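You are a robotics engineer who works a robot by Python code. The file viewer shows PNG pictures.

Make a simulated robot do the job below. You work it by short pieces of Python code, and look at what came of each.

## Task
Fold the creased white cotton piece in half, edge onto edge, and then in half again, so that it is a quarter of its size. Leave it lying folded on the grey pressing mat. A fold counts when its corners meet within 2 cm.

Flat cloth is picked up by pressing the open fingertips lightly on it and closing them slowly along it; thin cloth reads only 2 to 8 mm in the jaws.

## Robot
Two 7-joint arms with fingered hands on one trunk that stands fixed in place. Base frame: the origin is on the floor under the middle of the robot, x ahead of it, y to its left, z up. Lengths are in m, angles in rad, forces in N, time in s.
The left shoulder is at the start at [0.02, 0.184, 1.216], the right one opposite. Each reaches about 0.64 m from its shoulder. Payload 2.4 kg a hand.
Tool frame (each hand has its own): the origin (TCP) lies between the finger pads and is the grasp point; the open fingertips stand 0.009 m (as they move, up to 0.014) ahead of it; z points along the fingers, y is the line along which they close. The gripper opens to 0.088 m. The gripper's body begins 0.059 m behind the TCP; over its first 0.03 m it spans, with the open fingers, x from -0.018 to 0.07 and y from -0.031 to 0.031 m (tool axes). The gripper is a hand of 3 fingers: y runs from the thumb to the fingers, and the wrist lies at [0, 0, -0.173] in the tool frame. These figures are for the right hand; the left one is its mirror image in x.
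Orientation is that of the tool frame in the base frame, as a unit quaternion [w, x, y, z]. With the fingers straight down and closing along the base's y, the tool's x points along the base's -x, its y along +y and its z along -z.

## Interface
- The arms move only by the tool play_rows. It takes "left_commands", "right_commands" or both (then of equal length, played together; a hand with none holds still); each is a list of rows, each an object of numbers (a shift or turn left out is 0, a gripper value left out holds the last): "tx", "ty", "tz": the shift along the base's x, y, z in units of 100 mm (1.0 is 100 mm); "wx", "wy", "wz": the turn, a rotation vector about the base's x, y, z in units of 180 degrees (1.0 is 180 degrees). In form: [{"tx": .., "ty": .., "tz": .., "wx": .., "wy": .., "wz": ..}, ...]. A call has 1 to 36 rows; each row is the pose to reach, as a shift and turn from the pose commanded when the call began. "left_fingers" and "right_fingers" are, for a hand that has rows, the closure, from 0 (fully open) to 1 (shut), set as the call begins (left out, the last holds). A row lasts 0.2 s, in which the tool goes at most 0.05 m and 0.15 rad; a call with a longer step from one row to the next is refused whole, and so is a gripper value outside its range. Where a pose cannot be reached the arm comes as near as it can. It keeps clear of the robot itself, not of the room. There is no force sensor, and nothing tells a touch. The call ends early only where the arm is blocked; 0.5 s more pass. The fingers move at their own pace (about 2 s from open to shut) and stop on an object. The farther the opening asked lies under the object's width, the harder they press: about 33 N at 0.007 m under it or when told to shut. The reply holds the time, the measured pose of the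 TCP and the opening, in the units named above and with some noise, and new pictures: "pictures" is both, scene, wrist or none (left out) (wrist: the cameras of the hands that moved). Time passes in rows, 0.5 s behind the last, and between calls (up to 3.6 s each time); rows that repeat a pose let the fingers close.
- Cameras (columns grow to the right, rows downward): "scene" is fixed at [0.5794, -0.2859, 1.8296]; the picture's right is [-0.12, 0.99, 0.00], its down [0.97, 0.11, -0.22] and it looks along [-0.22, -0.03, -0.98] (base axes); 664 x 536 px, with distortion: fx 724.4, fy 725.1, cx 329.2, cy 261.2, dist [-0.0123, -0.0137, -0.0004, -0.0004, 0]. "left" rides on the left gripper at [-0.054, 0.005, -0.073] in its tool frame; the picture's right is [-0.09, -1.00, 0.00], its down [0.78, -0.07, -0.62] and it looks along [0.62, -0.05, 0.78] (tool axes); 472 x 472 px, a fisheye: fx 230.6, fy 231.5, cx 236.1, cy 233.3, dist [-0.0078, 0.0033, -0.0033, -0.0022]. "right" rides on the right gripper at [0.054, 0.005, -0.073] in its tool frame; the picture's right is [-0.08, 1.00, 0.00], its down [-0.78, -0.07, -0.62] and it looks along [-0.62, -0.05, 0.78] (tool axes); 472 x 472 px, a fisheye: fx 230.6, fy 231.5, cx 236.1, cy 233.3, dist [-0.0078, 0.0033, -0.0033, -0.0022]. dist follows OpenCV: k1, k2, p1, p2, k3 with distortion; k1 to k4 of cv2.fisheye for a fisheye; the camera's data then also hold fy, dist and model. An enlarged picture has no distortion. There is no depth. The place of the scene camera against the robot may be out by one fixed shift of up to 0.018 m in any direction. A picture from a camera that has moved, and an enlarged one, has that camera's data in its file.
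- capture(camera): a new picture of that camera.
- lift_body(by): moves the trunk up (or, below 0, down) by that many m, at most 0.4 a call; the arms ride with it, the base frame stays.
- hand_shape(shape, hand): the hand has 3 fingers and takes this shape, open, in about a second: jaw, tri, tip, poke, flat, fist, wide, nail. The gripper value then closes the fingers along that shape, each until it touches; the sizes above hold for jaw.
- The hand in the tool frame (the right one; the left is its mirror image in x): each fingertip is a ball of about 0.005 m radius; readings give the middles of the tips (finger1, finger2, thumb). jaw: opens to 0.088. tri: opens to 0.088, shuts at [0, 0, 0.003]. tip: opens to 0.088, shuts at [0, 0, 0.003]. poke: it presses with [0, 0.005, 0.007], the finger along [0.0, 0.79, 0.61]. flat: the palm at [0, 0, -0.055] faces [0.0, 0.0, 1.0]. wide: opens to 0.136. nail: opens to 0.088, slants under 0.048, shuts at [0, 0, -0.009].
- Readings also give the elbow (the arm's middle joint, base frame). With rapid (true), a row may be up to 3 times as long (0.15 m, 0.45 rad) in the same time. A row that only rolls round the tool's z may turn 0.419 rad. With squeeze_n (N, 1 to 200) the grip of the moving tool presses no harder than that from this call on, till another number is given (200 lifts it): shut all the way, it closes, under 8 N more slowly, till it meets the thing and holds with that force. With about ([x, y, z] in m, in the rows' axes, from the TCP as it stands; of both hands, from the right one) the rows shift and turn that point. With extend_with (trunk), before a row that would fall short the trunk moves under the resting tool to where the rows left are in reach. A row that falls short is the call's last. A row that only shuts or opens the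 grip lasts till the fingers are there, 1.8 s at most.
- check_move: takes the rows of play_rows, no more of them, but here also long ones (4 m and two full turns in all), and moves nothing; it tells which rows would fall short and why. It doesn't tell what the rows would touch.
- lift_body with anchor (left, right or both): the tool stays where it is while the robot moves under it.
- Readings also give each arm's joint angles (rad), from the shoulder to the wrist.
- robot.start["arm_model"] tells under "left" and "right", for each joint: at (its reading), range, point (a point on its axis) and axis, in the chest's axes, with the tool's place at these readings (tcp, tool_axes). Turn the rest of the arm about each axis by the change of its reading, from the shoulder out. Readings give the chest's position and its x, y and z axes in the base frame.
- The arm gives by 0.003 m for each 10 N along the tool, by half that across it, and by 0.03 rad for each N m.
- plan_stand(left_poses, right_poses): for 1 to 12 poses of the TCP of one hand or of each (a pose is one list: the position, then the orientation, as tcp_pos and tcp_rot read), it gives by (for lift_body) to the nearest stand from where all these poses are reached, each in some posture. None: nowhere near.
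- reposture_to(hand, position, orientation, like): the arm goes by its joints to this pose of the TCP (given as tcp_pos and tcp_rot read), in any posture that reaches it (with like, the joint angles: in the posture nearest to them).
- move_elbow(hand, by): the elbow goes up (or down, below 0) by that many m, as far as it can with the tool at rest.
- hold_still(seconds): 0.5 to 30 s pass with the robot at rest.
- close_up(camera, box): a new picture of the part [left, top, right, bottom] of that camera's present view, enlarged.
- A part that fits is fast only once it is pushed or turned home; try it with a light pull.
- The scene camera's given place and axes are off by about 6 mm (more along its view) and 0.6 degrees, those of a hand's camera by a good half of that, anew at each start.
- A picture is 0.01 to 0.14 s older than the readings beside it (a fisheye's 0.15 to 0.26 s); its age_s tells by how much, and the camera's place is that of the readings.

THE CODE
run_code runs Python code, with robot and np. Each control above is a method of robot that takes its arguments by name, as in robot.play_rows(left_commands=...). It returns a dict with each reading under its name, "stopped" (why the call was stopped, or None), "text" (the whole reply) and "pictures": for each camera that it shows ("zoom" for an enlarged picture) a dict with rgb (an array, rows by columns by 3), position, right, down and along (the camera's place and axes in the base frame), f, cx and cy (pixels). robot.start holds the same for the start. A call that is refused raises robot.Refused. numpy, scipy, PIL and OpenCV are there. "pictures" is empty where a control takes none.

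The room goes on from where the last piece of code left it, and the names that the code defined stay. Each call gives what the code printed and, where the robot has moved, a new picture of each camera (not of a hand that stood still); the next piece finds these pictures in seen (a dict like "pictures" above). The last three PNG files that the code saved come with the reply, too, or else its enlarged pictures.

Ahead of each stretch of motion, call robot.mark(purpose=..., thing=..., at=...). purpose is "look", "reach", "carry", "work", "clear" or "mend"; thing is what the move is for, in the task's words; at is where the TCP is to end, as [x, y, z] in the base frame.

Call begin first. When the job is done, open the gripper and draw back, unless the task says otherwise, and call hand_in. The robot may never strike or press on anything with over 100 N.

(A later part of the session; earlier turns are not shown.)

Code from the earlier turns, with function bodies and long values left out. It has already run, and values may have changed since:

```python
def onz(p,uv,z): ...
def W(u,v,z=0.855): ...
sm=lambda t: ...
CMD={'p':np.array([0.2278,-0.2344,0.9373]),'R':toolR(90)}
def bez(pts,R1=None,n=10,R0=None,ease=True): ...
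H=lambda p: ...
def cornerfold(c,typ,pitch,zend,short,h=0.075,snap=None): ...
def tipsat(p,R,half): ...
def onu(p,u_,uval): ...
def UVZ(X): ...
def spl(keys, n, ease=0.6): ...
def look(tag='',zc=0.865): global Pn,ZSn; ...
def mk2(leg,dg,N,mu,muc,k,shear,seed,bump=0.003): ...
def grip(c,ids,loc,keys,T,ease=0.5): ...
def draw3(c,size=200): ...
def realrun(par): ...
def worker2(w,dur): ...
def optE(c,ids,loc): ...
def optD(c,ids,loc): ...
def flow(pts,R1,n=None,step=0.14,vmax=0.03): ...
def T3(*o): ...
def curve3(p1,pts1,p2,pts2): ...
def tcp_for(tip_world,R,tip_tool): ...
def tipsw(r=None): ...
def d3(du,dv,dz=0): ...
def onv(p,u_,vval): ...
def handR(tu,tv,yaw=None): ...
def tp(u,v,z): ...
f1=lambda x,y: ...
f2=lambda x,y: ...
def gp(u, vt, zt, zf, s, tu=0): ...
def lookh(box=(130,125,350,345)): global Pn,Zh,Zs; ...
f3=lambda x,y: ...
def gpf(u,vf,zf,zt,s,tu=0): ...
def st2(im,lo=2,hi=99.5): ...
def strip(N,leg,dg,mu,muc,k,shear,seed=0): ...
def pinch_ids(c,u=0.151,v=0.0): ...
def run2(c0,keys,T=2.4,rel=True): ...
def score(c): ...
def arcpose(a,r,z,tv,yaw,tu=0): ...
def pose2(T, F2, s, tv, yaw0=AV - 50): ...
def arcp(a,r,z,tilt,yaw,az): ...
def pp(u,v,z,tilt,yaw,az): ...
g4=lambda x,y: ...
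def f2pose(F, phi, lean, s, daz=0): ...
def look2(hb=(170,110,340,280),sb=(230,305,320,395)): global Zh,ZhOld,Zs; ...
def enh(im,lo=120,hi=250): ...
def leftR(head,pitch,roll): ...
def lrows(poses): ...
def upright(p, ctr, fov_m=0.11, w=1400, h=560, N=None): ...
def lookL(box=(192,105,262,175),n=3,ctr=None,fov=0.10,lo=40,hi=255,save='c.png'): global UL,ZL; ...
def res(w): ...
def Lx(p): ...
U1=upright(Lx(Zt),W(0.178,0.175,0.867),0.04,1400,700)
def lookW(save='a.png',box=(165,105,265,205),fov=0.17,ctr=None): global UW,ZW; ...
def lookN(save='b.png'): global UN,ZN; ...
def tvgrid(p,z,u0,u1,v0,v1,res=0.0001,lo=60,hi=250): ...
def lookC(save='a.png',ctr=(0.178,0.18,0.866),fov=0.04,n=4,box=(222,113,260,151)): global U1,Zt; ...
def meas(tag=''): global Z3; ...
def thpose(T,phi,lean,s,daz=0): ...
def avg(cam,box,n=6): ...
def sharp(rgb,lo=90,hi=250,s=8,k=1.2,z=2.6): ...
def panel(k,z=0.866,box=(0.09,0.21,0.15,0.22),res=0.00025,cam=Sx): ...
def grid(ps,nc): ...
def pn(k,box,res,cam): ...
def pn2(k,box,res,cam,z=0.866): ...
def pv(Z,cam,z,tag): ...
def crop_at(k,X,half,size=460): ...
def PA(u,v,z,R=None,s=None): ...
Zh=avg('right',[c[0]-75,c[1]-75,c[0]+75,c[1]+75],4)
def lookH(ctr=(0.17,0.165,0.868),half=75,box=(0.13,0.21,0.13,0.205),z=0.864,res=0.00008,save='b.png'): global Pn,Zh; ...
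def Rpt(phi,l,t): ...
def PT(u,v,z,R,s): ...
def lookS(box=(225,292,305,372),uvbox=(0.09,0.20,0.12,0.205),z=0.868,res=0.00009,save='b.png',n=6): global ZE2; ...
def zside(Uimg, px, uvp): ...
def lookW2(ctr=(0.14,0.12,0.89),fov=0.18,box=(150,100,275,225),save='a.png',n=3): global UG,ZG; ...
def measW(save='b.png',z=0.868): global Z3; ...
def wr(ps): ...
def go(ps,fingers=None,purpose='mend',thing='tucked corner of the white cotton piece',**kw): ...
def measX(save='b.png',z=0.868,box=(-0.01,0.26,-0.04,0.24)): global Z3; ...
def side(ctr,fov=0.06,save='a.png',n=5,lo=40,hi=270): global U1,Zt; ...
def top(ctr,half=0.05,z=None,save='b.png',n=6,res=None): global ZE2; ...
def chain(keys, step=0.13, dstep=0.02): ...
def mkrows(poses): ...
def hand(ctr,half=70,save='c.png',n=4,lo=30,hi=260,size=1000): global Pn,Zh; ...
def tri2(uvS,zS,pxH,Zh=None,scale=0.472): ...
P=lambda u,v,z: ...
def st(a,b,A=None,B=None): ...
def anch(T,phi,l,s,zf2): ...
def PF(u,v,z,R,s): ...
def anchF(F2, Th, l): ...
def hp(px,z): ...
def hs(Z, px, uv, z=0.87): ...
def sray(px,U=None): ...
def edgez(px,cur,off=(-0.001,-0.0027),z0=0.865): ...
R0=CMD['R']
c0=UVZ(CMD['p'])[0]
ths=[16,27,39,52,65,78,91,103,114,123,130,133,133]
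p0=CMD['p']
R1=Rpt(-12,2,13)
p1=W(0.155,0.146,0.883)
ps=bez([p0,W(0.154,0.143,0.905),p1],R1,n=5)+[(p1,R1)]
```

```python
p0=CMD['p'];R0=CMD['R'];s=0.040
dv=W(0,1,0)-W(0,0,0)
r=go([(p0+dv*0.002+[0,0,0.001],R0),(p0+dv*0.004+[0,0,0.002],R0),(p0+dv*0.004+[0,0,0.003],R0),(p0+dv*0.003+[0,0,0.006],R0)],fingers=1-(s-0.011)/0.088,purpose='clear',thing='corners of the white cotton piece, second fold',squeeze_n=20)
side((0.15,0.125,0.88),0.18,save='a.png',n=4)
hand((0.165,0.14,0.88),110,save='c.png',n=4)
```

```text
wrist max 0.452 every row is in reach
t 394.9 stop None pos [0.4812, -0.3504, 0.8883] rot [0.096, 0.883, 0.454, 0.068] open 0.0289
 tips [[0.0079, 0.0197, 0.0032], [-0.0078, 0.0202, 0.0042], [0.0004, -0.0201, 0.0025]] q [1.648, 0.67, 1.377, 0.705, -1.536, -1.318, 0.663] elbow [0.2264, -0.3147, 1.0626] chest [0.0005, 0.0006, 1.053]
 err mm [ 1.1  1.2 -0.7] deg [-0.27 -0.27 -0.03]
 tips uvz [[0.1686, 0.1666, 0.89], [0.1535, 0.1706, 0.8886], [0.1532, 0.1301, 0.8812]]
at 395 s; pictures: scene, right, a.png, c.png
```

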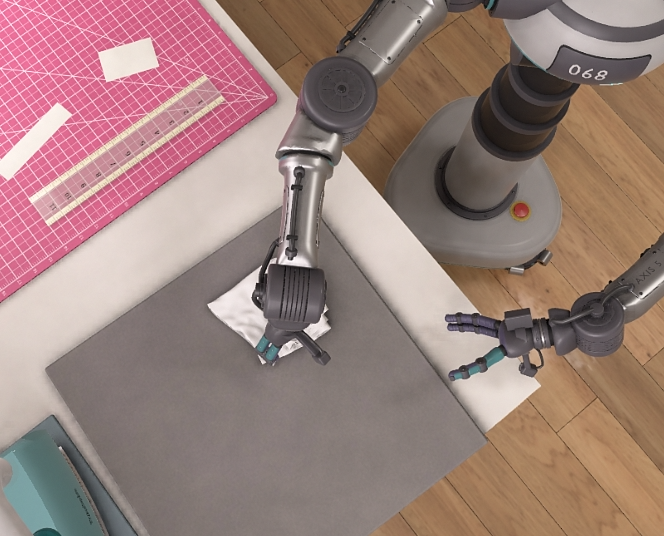

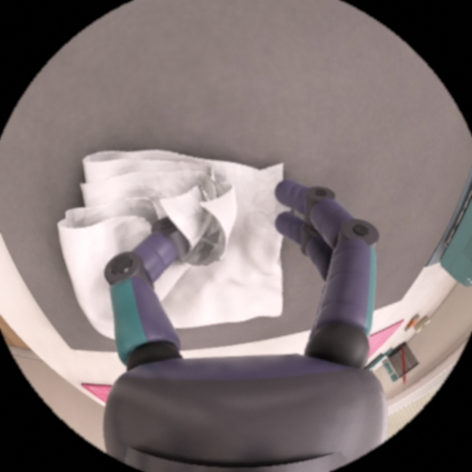

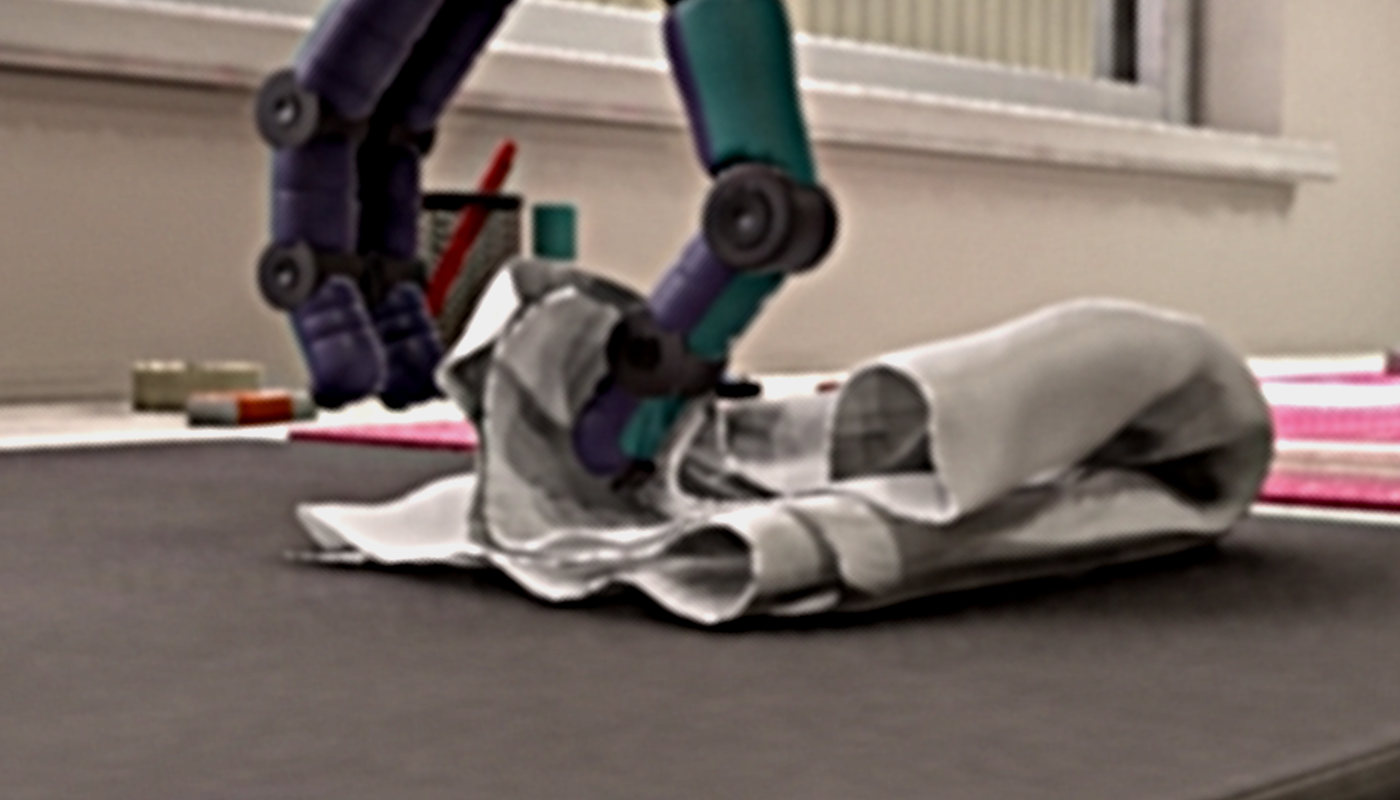

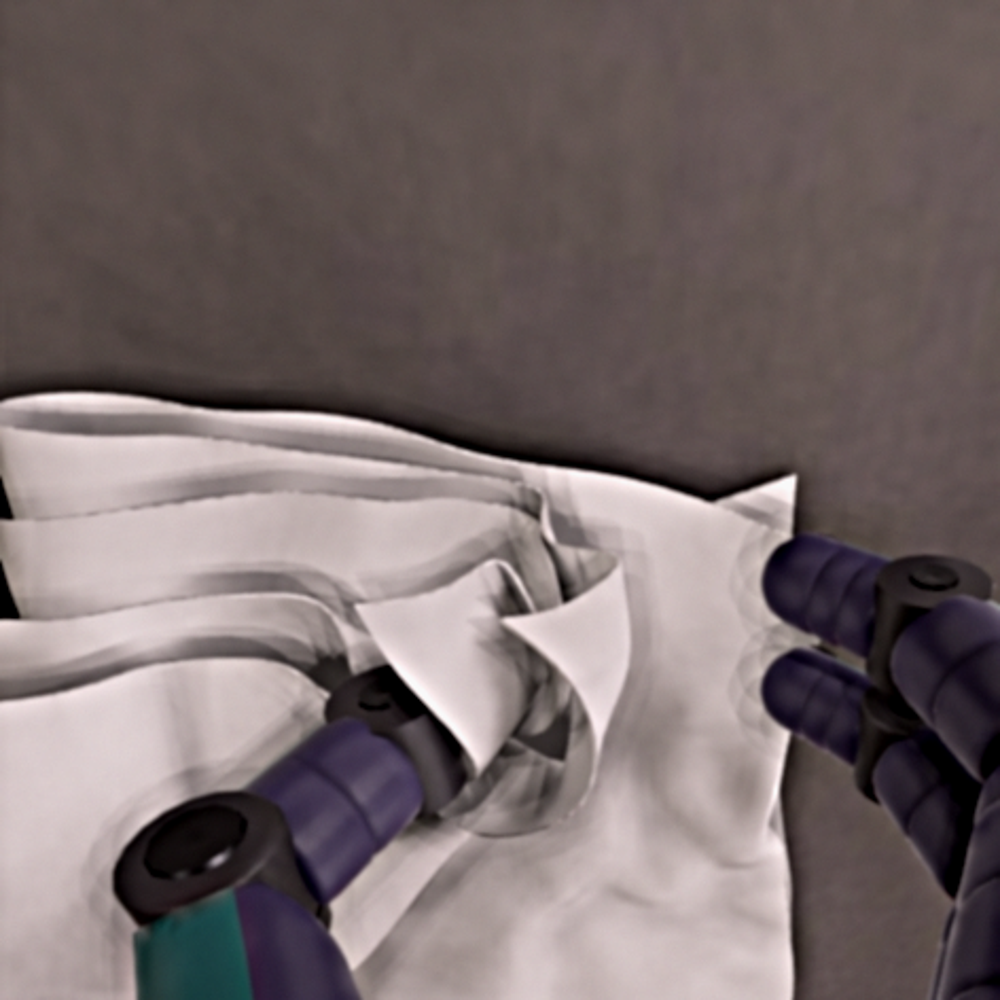

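```python
p0=CMD['p'];R0=CMD['R'];s=0.064
du=W(1,0,0)-W(0,0,0);Z=np.array([0,0,1.])
ps=[(p0-dv*0.004+Z*0.004,R0),(p0-dv*0.008+Z*0.011+du*0.001,R0),(p0-dv*0.011+Z*0.021+du*0.002,R0),(p0-dv*0.013+Z*0.034+du*0.004,R0)]
RH=Rpt(40,0,30);pH=PT(0.190,0.045,0.905,RH,s)
p1=ps[-1][0]
ps+=bez([p1,p1+Z*0.025-dv*0.015,pH+Z*0.02,pH],RH,n=9,R0=R0,ease=False)+[(pH,RH)]
r=go(ps,fingers=1-(s-0.011)/0.088,purpose='reach',thing='crease corner of the white cotton piece, second fold')
hand((0.135,0.10,0.88),140,save='c.png',n=4);ZhA=Zh
side((0.14,0.125,0.88),0.18,save='a.png',n=4)
measX(z=0.875,box=(0.02,0.24,0.02,0.24))
```

```text
wrist max 0.447 every row is in reach
t 398.1 stop None pos [0.4388, -0.2762, 0.9222] rot [0.259, 0.966, 0.021, 0.005] open 0.0523
 tips [[0.0082, 0.0317, 0.004], [-0.0081, 0.0311, 0.0035], [0.0001, -0.0316, 0.003]] q [1.778, 0.543, 1.265, 1.15, -1.784, -1.73, 2.082] elbow [0.235, -0.2826, 1.0866] chest [0.0004, 0.0006, 1.0526]
 err mm [ 1.6  1.1 -1.4] deg [-0.02  0.07  0.27]
 tips uvz [[0.1626, 0.0933, 0.9346], [0.1505, 0.0822, 0.9347], [0.1917, 0.0455, 0.9038]]
at 398 s; pictures: scene, right, c.png, a.png, b.png
```

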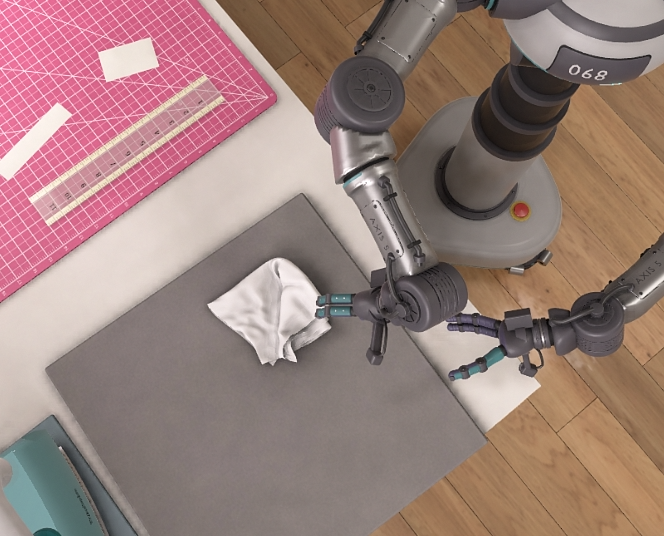

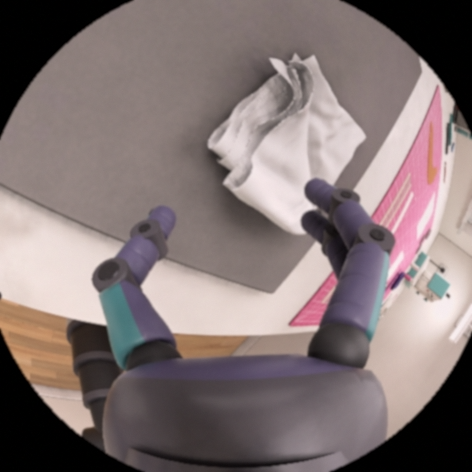

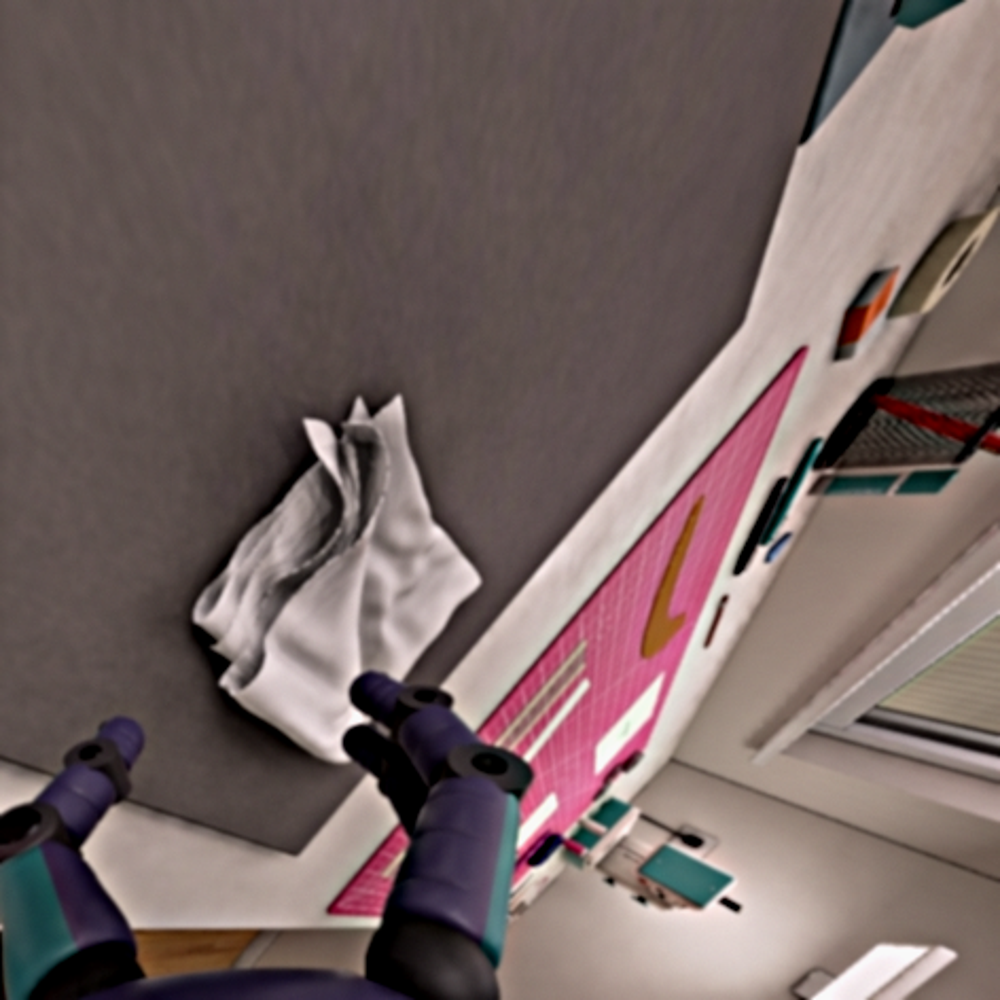

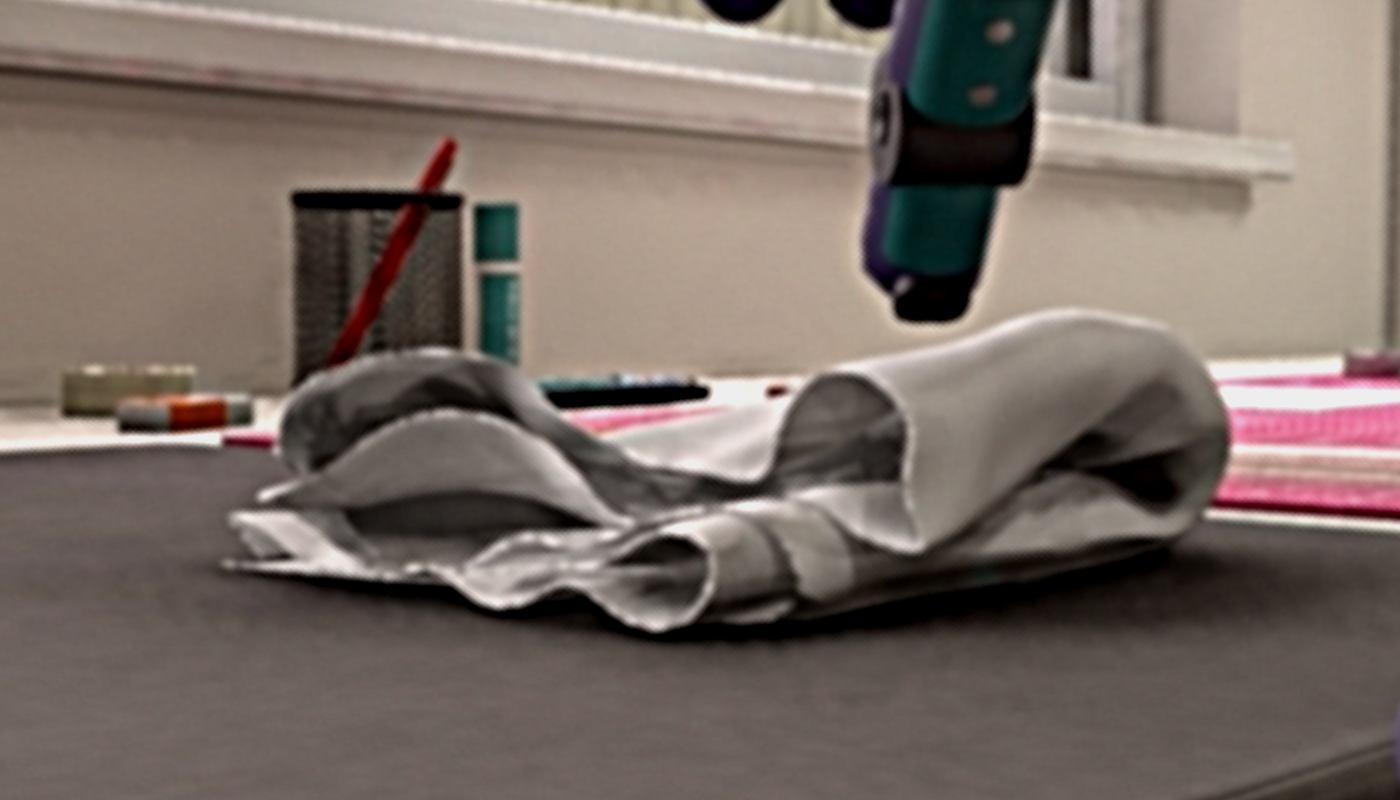

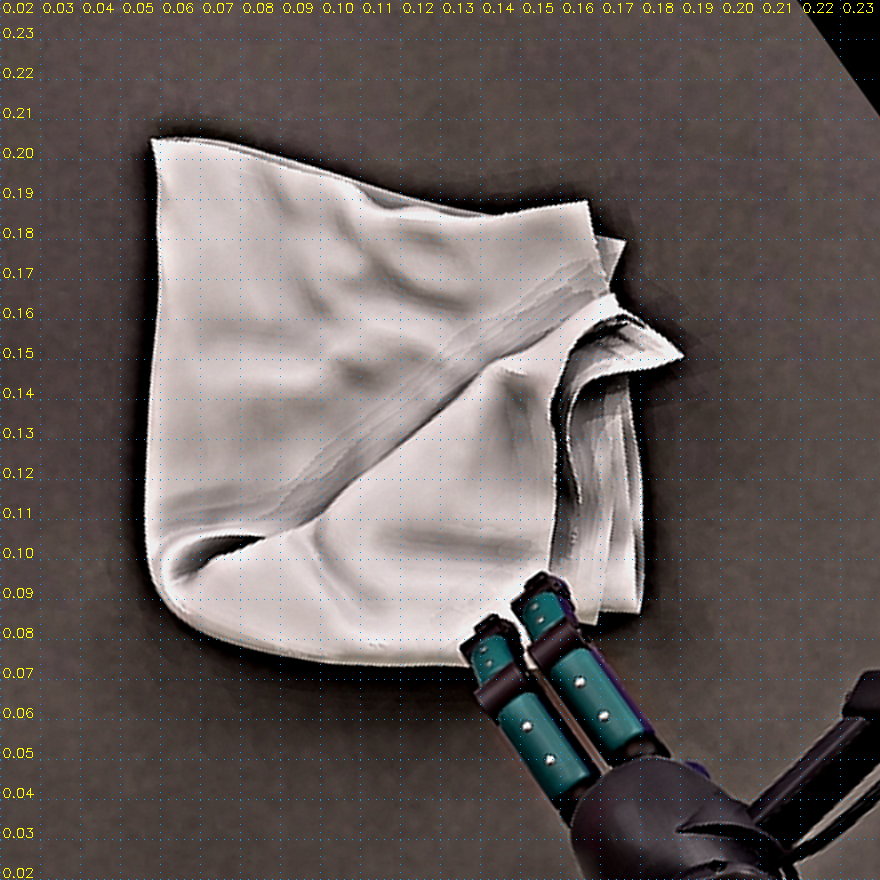

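```python
hand((0.155,0.085,0.878),45,save='c.png',n=6);ZhA=Zh
side((0.155,0.085,0.872),0.07,save='a.png',n=6)
top((0.16,0.135,0.878),0.06,save='b.png')
```

```text
at 398 s; pictures: c.png, a.png, b.png
```

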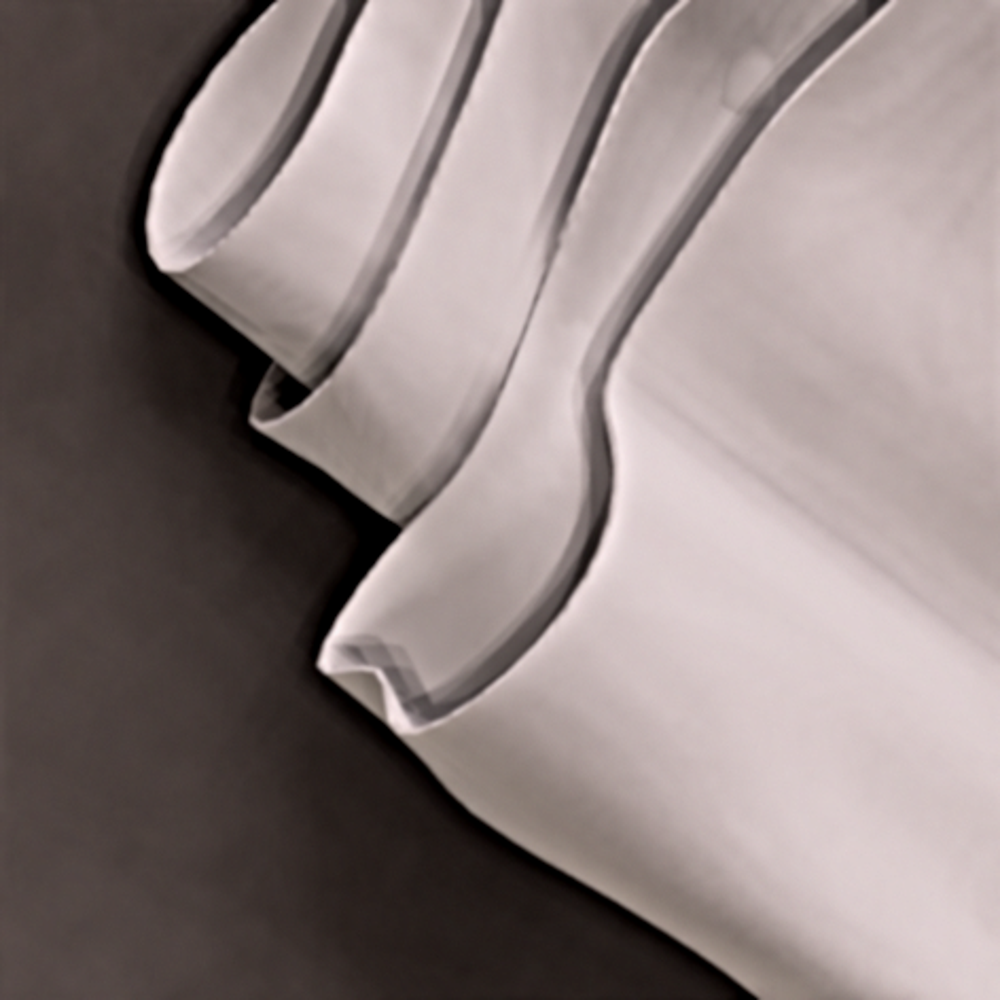

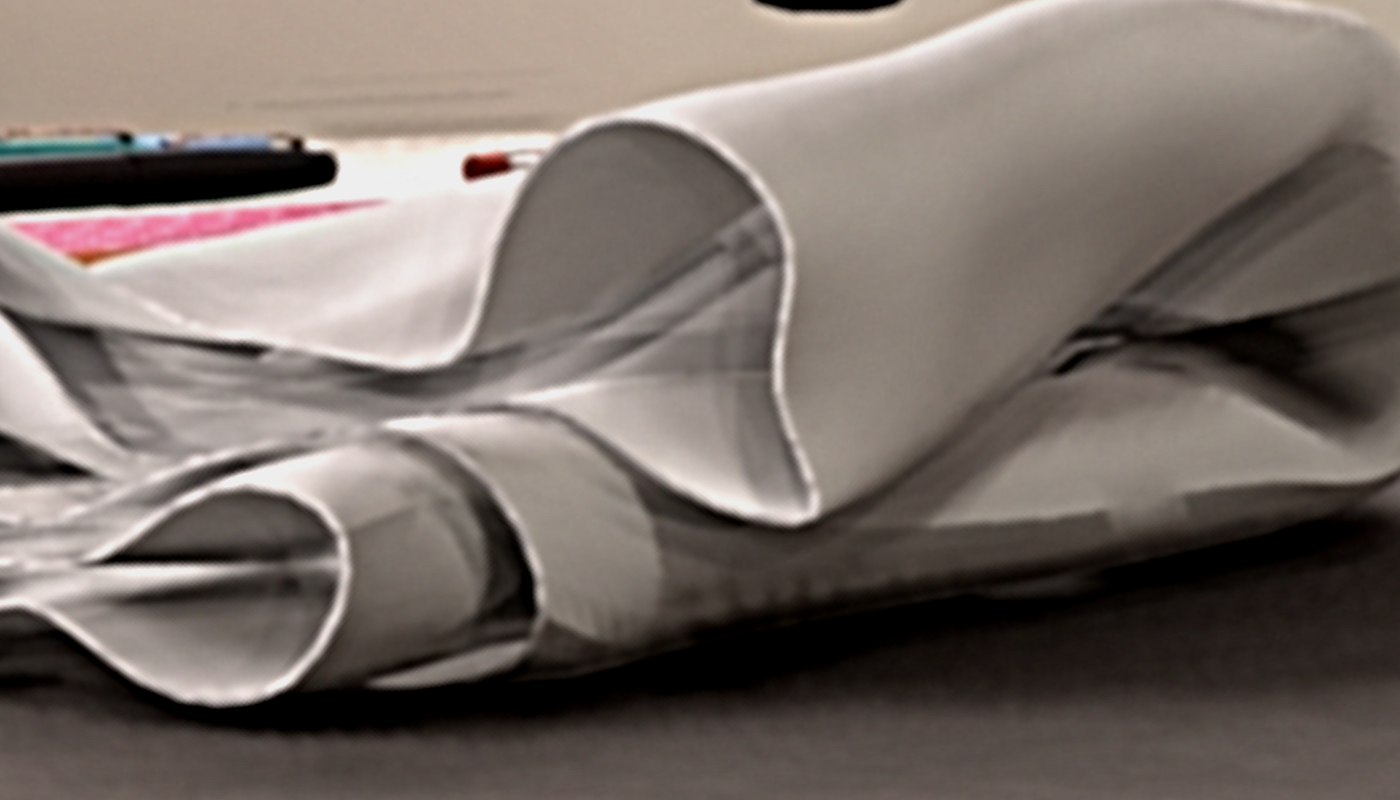

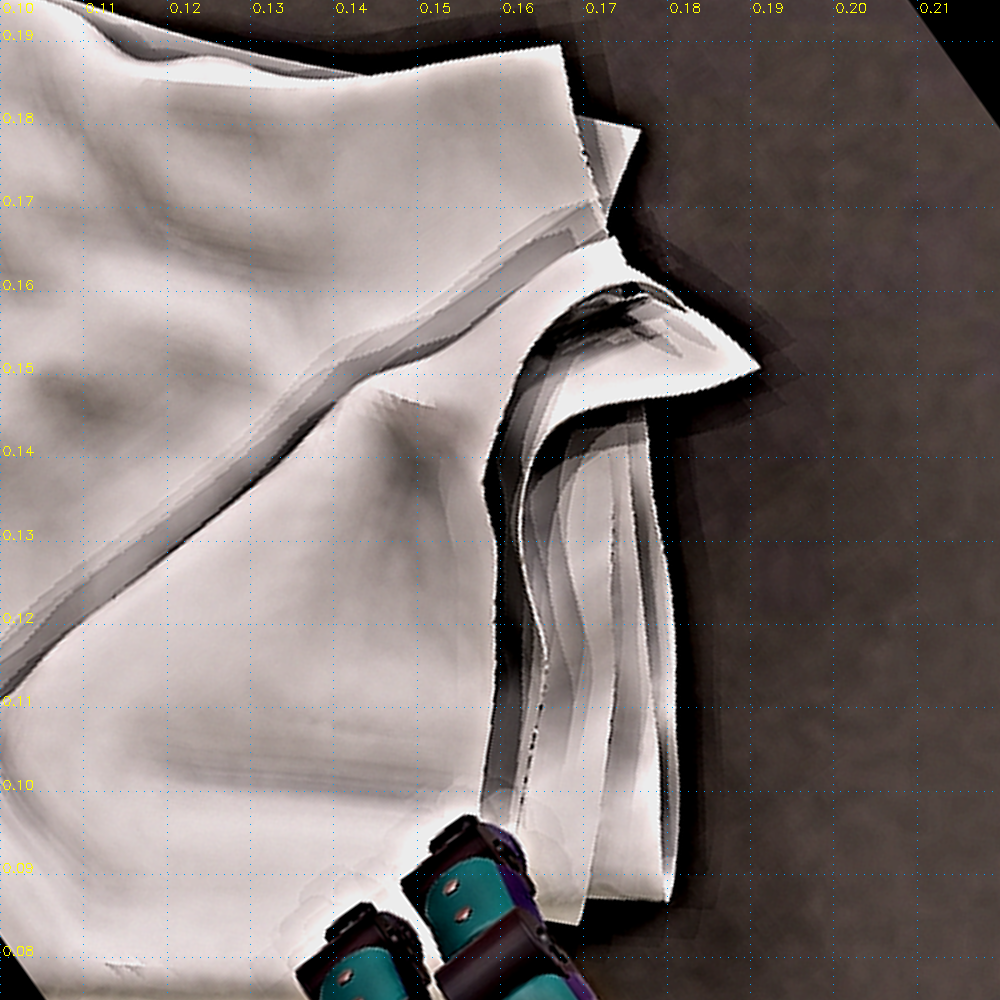

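```python
k=ZhA['rgb'].shape[1]/1000
def at_u(px,u):
    o,d=sray(px);return (o+d*(u-o[0])/d[0]).round(4)
print('roll bottom',at_u((220,705),0.177),'roll nose',at_u((345,570),0.177))
for n,spx,hpx,u in [('hairpin',(810,515),(318,665),0.158),('wall top',(790,240),(410,730),0.156),('arch top',(630,120),(585,580),0.156),('valley',(440,368),(608,390),0.157)]:
    print(n,at_u(spx,u),T3((U1,np.array(spx,float)),(H(ZhA),np.array(hpx)*k)))
    print('    ',[UVZ(onz(H(ZhA),np.array(hpx)*k,z))[0].round(4).tolist() for z in (0.87,0.88,0.89)])
print('roll nose',T3((U1,np.array((345,570.))),(H(ZhA),np.array((165,268))*k)))
top((0.12,0.09,0.885),0.06,save='b.png')
```

```text
roll bottom [0.177  0.0972 0.8582] roll nose [0.177  0.089  0.8656]
hairpin [0.158  0.0758 0.8673] ([0.1554, 0.0749, 0.8681], [2.5, 2.5])
     [[0.1546, 0.0732, 0.87], [0.1616, 0.0732, 0.88], [0.1686, 0.0732, 0.89]]
wall top [0.156  0.0786 0.8804] ([0.1571, 0.0751, 0.8817], [2.3, 2.3])
     [[0.1459, 0.0736, 0.87], [0.1536, 0.0735, 0.88], [0.1613, 0.0734, 0.89]]
arch top [0.156  0.0887 0.8859] ([0.1564, 0.0868, 0.8865], [1.3, 1.3])
     [[0.1418, 0.088, 0.87], [0.1499, 0.0868, 0.88], [0.158, 0.0855, 0.89]]
valley [0.157  0.1005 0.8727] ([0.155, 0.0985, 0.8738], [3.1, 3.1])
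     [[0.1494, 0.0974, 0.87], [0.1568, 0.0954, 0.88], [0.1643, 0.0933, 0.89]]
roll nose ([0.1774, 0.0864, 0.8663], [1.7, 1.7])
at 398 s; pictures: b.png
```

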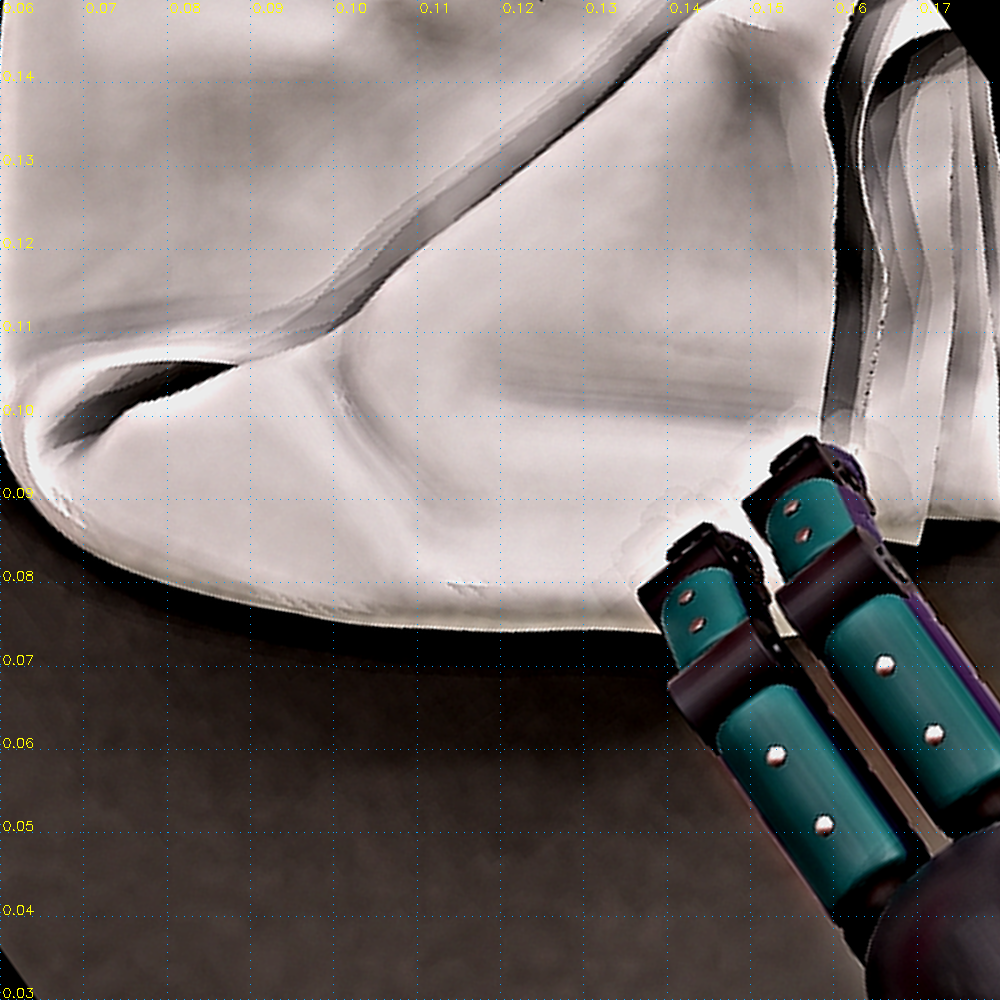

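```python
s=0.048;RN=Rpt(12,0,47)
p0=CMD['p'];pa=PT(0.147,0.057,0.8705,RN,s)
ps=bez([p0,PT(0.16,0.045,0.885,RN,s),pa],RN,n=6,ease=False)+[(PT(0.1455,0.064,0.8682,RN,s),RN),(PT(0.1445,0.070,0.8678,RN,s),RN),(PT(0.1445,0.0705,0.8678,RN,s),RN)]
r=go(ps,fingers=1-(s-0.011)/0.088,purpose='reach',thing='crease corner of the white cotton piece, second fold')
hand((0.15,0.085,0.878),75,save='c.png',n=6)
side((0.15,0.085,0.875),0.09,save='a.png',n=6)
```

```text
wrist max 0.400 every row is in reach
t 400.0 stop None pos [0.4282, -0.3123, 0.8876] rot [0.385, 0.884, 0.241, 0.106] open 0.0363
 tips [[0.0077, 0.0243, 0.0035], [-0.0081, 0.0242, 0.0036], [-0.0004, -0.0246, 0.0026]] q [1.789, 0.784, 1.059, 1.677, -2.224, -1.527, 2.039] elbow [0.2035, -0.3369, 1.0815] chest [0.0009, 0.0001, 1.055]
 err mm [1.5 0.5 0.2] deg [-0.03 -0.14  0.34]
 tips uvz [[0.1466, 0.1052, 0.903], [0.1312, 0.1021, 0.9029], [0.1456, 0.0704, 0.8678]]
at 400 s; pictures: scene, right, c.png, a.png
```

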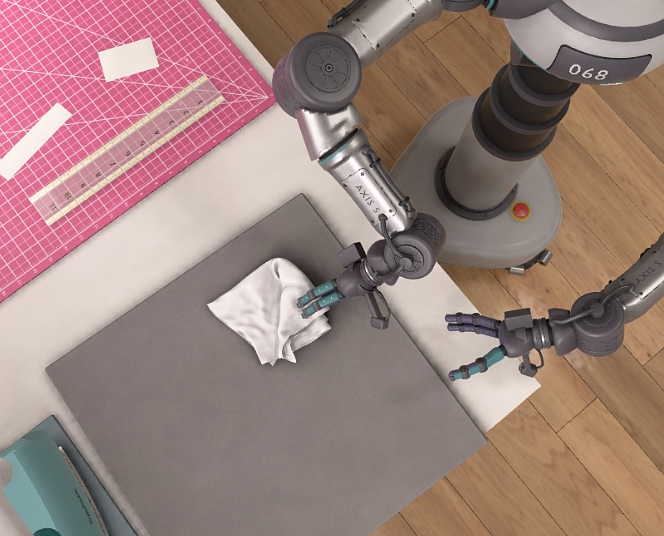

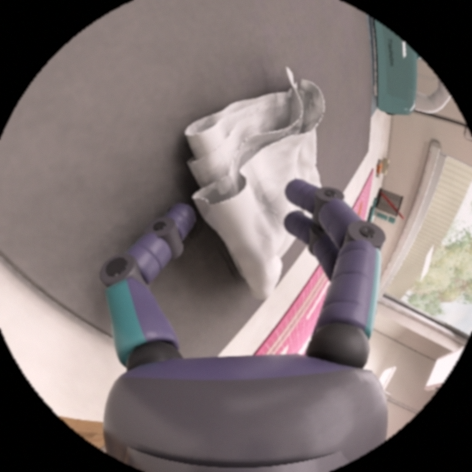

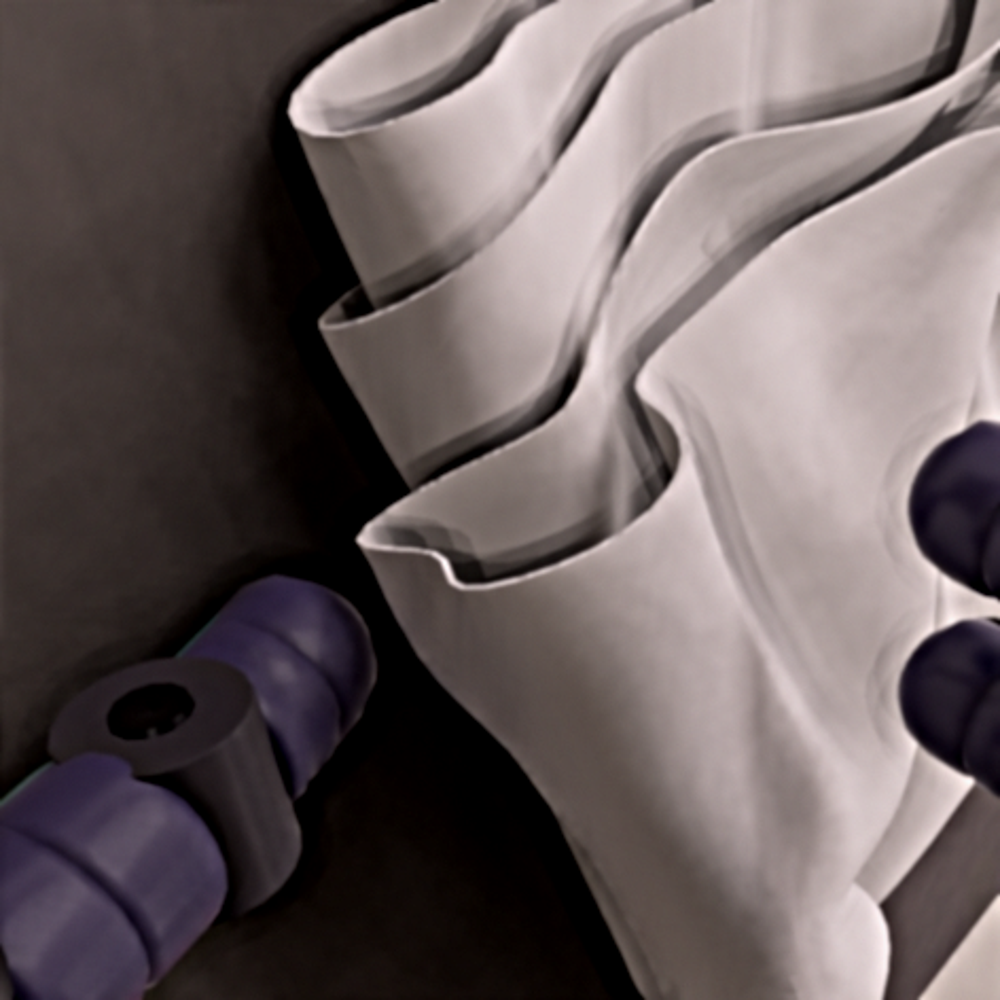

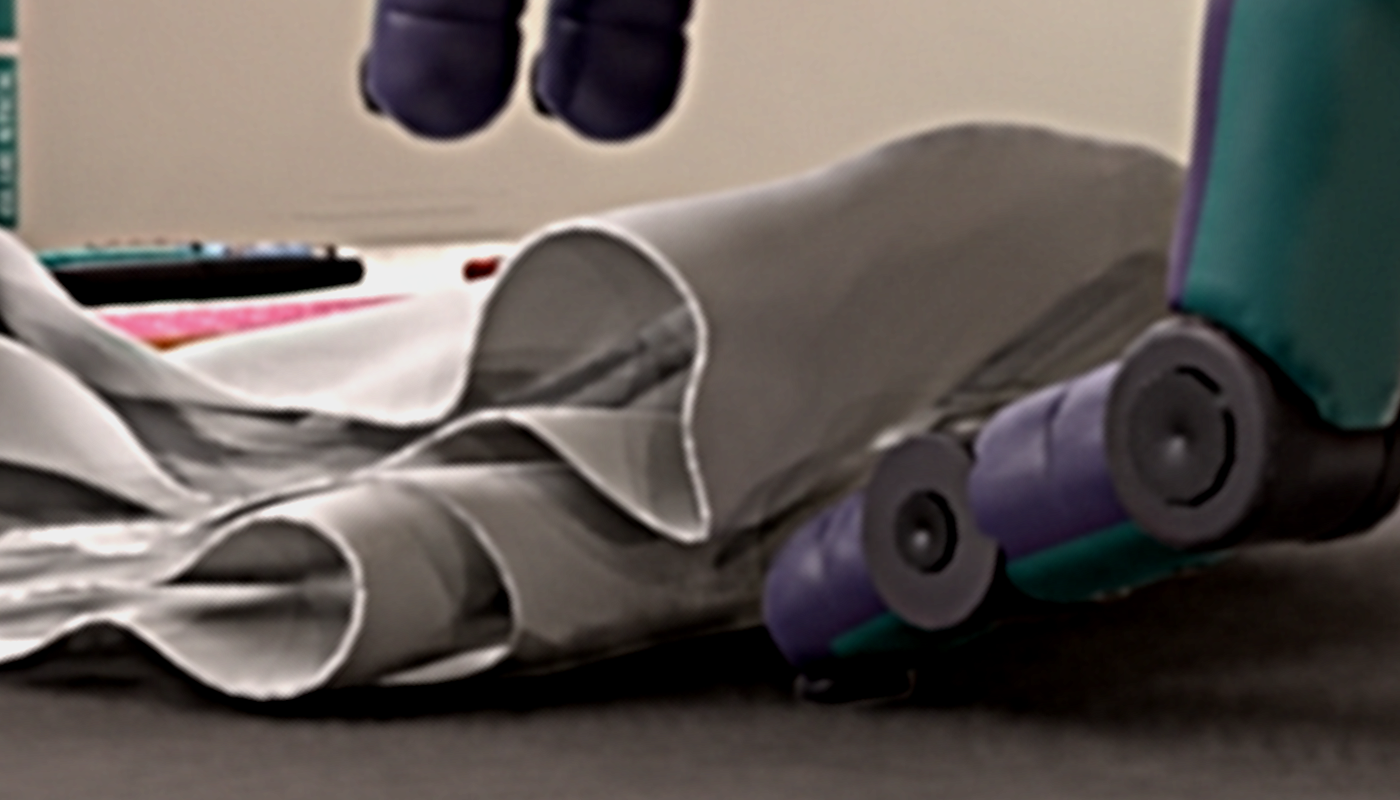

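```python
p0=CMD['p'];R0=CMD['R']
r=go([(p0+Z*z+dv*0.001,R0) for z in (0.0,0.001,0.002,0.003,0.003,0.003)],fingers=1.0,purpose='reach',thing='crease corner of the white cotton piece, second fold',squeeze_n=5)
hand((0.15,0.09,0.885),85,save='c.png',n=4)
side((0.15,0.095,0.88),0.11,save='a.png',n=4)
```

```text
wrist max 0.348 every row is in reach
t 402.2 stop None pos [0.4277, -0.3125, 0.8903] rot [0.386, 0.885, 0.24, 0.106] open 0.0
 tips [[0.0074, 0.0041, 0.0043], [-0.0085, 0.0025, 0.0047], [-0.0003, -0.0045, 0.0036]] q [1.799, 0.789, 1.059, 1.679, -2.22, -1.529, 2.032] elbow [0.2035, -0.3351, 1.0835] chest [0.0008, 0.0001, 1.055]
 err mm [ 0.3  1.  -0.1] deg [-0.08 -0.2   0.2 ]
 tips uvz [[0.1485, 0.0921, 0.8904], [0.1331, 0.0881, 0.8889], [0.1423, 0.0843, 0.8846]]
at 405 s; pictures: scene, right, c.png, a.png
```

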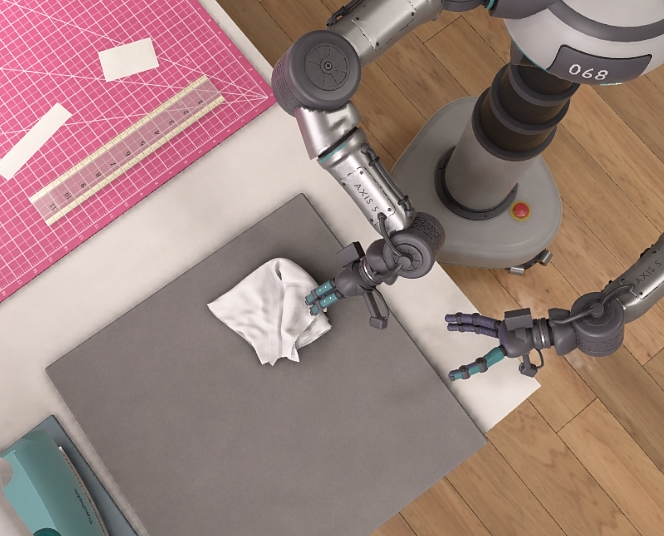

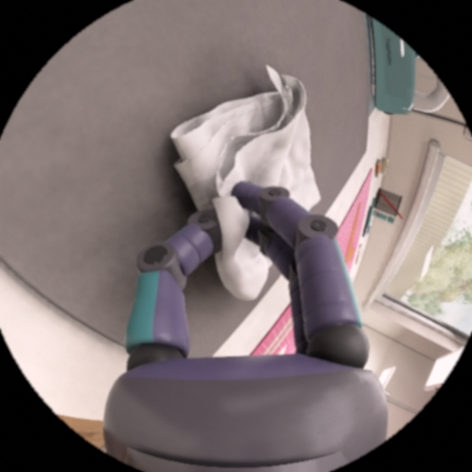

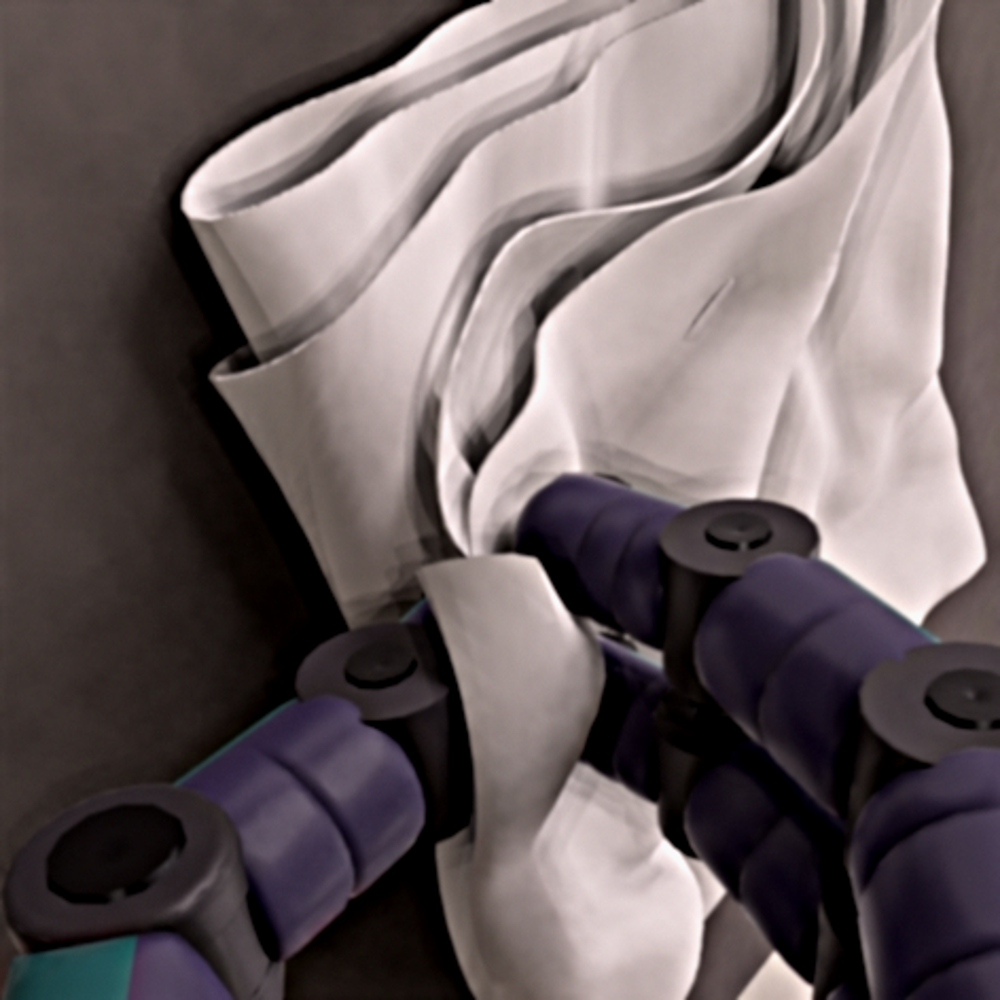

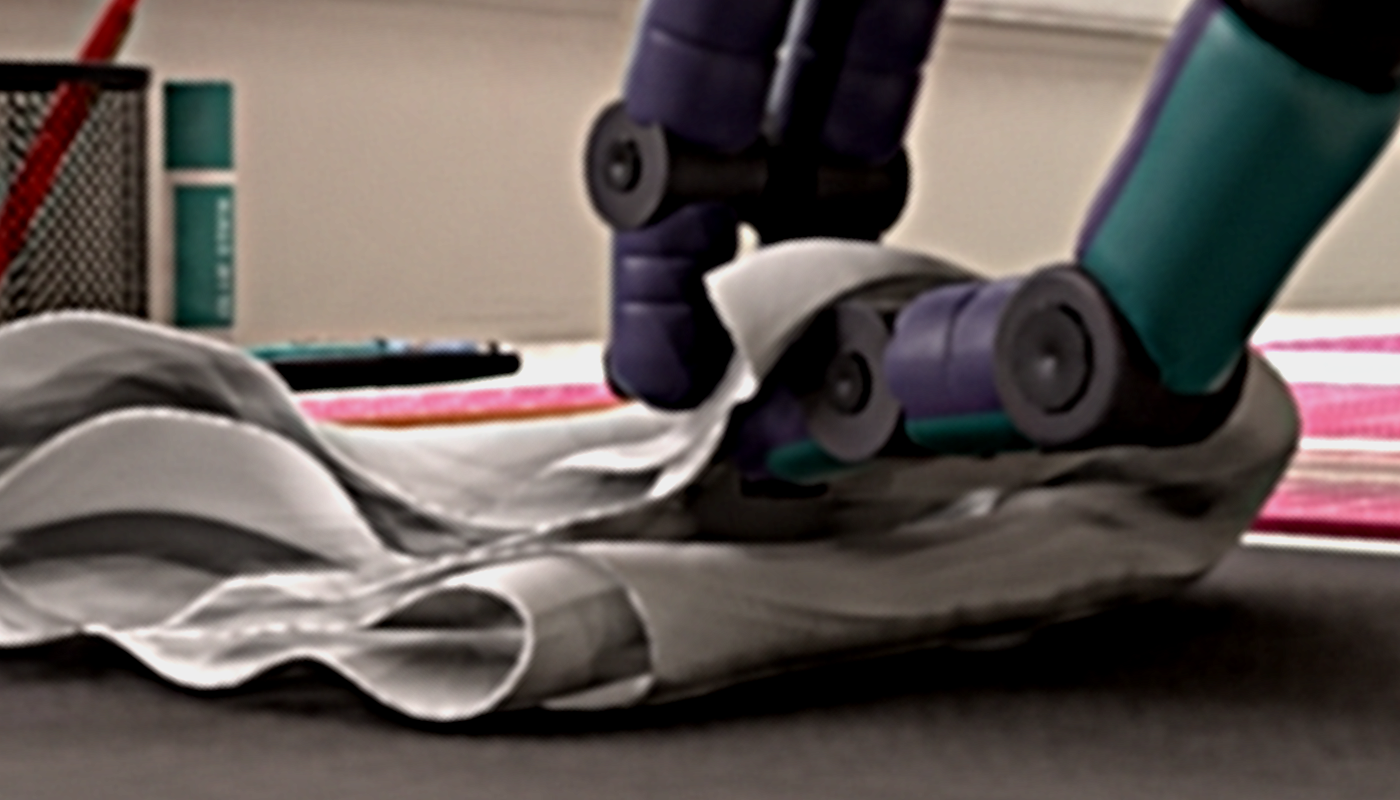

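```python
c0=UVZ(CMD['p'])[0];print(c0)
Lp=np.array([0.060,0.10]);ax=np.array([0.88,0.47]);nr=np.array([-0.47,0.88])
al0=(c0[:2]-Lp)@ax;n0=(c0[:2]-Lp)@nr;th0=np.degrees(np.arctan2(c0[2]-0.868,-n0));r0=np.hypot(n0,c0[2]-0.868);print(al0,n0,th0,r0)
ps=[];n=14
for i in range(1,n+1):
    f=i/n;f=0.6*f+0.4*sm(f);th=np.radians(th0+(140-th0)*f);rr=r0+(0.066-r0)*min(1,f*1.5)
    q=Lp+ax*(al0+(0.056-al0)*f)-nr*rr*np.cos(th)
    ps.append((W(q[0],q[1],0.868+rr*np.sin(th)),Rpt(12+40*(i/n),20*(i/n),47-60*(i/n))))
ps.append(ps[-1]);print(UVZ(ps[-1][0]))
r=go(ps,purpose='work',thing='white cotton piece, second fold')
if r:
    hand((0.11,0.16,0.885),150,save='c.png',n=3)
    side((0.13,0.14,0.885),0.18,save='a.png',n=3)
    measX(z=0.872,box=(0.02,0.24,0.02,0.24))
```

```text
[0.14155308 0.08536417 0.89039848]
0.064887868849693 -0.05120948194764037 23.62405803896309 0.05589367695202688
[[0.0855173  0.17081186 0.91042398]]
wrist max 0.441 every row is in reach
t 410.2 stop None pos [0.4432, -0.4136, 0.9103] rot [-0.095, 0.974, -0.103, 0.18] open 0.0
 tips [[0.0085, 0.0016, 0.0033], [-0.0085, 0.0025, 0.0047], [-0.0003, -0.0045, 0.0036]] q [1.682, 1.023, 1.433, 0.848, -1.272, -1.23, 1.564] elbow [0.1645, -0.3741, 1.0684] chest [0.0009, 0.0, 1.0545]
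 err mm [-0.1  0.9 -0.1] deg [-0.14  0.19  0.01]
 tips uvz [[0.0905, 0.1782, 0.9097], [0.0815, 0.1656, 0.9026], [0.0907, 0.1677, 0.9079]]
at 416 s; pictures: scene, right, c.png, a.png, b.png
```

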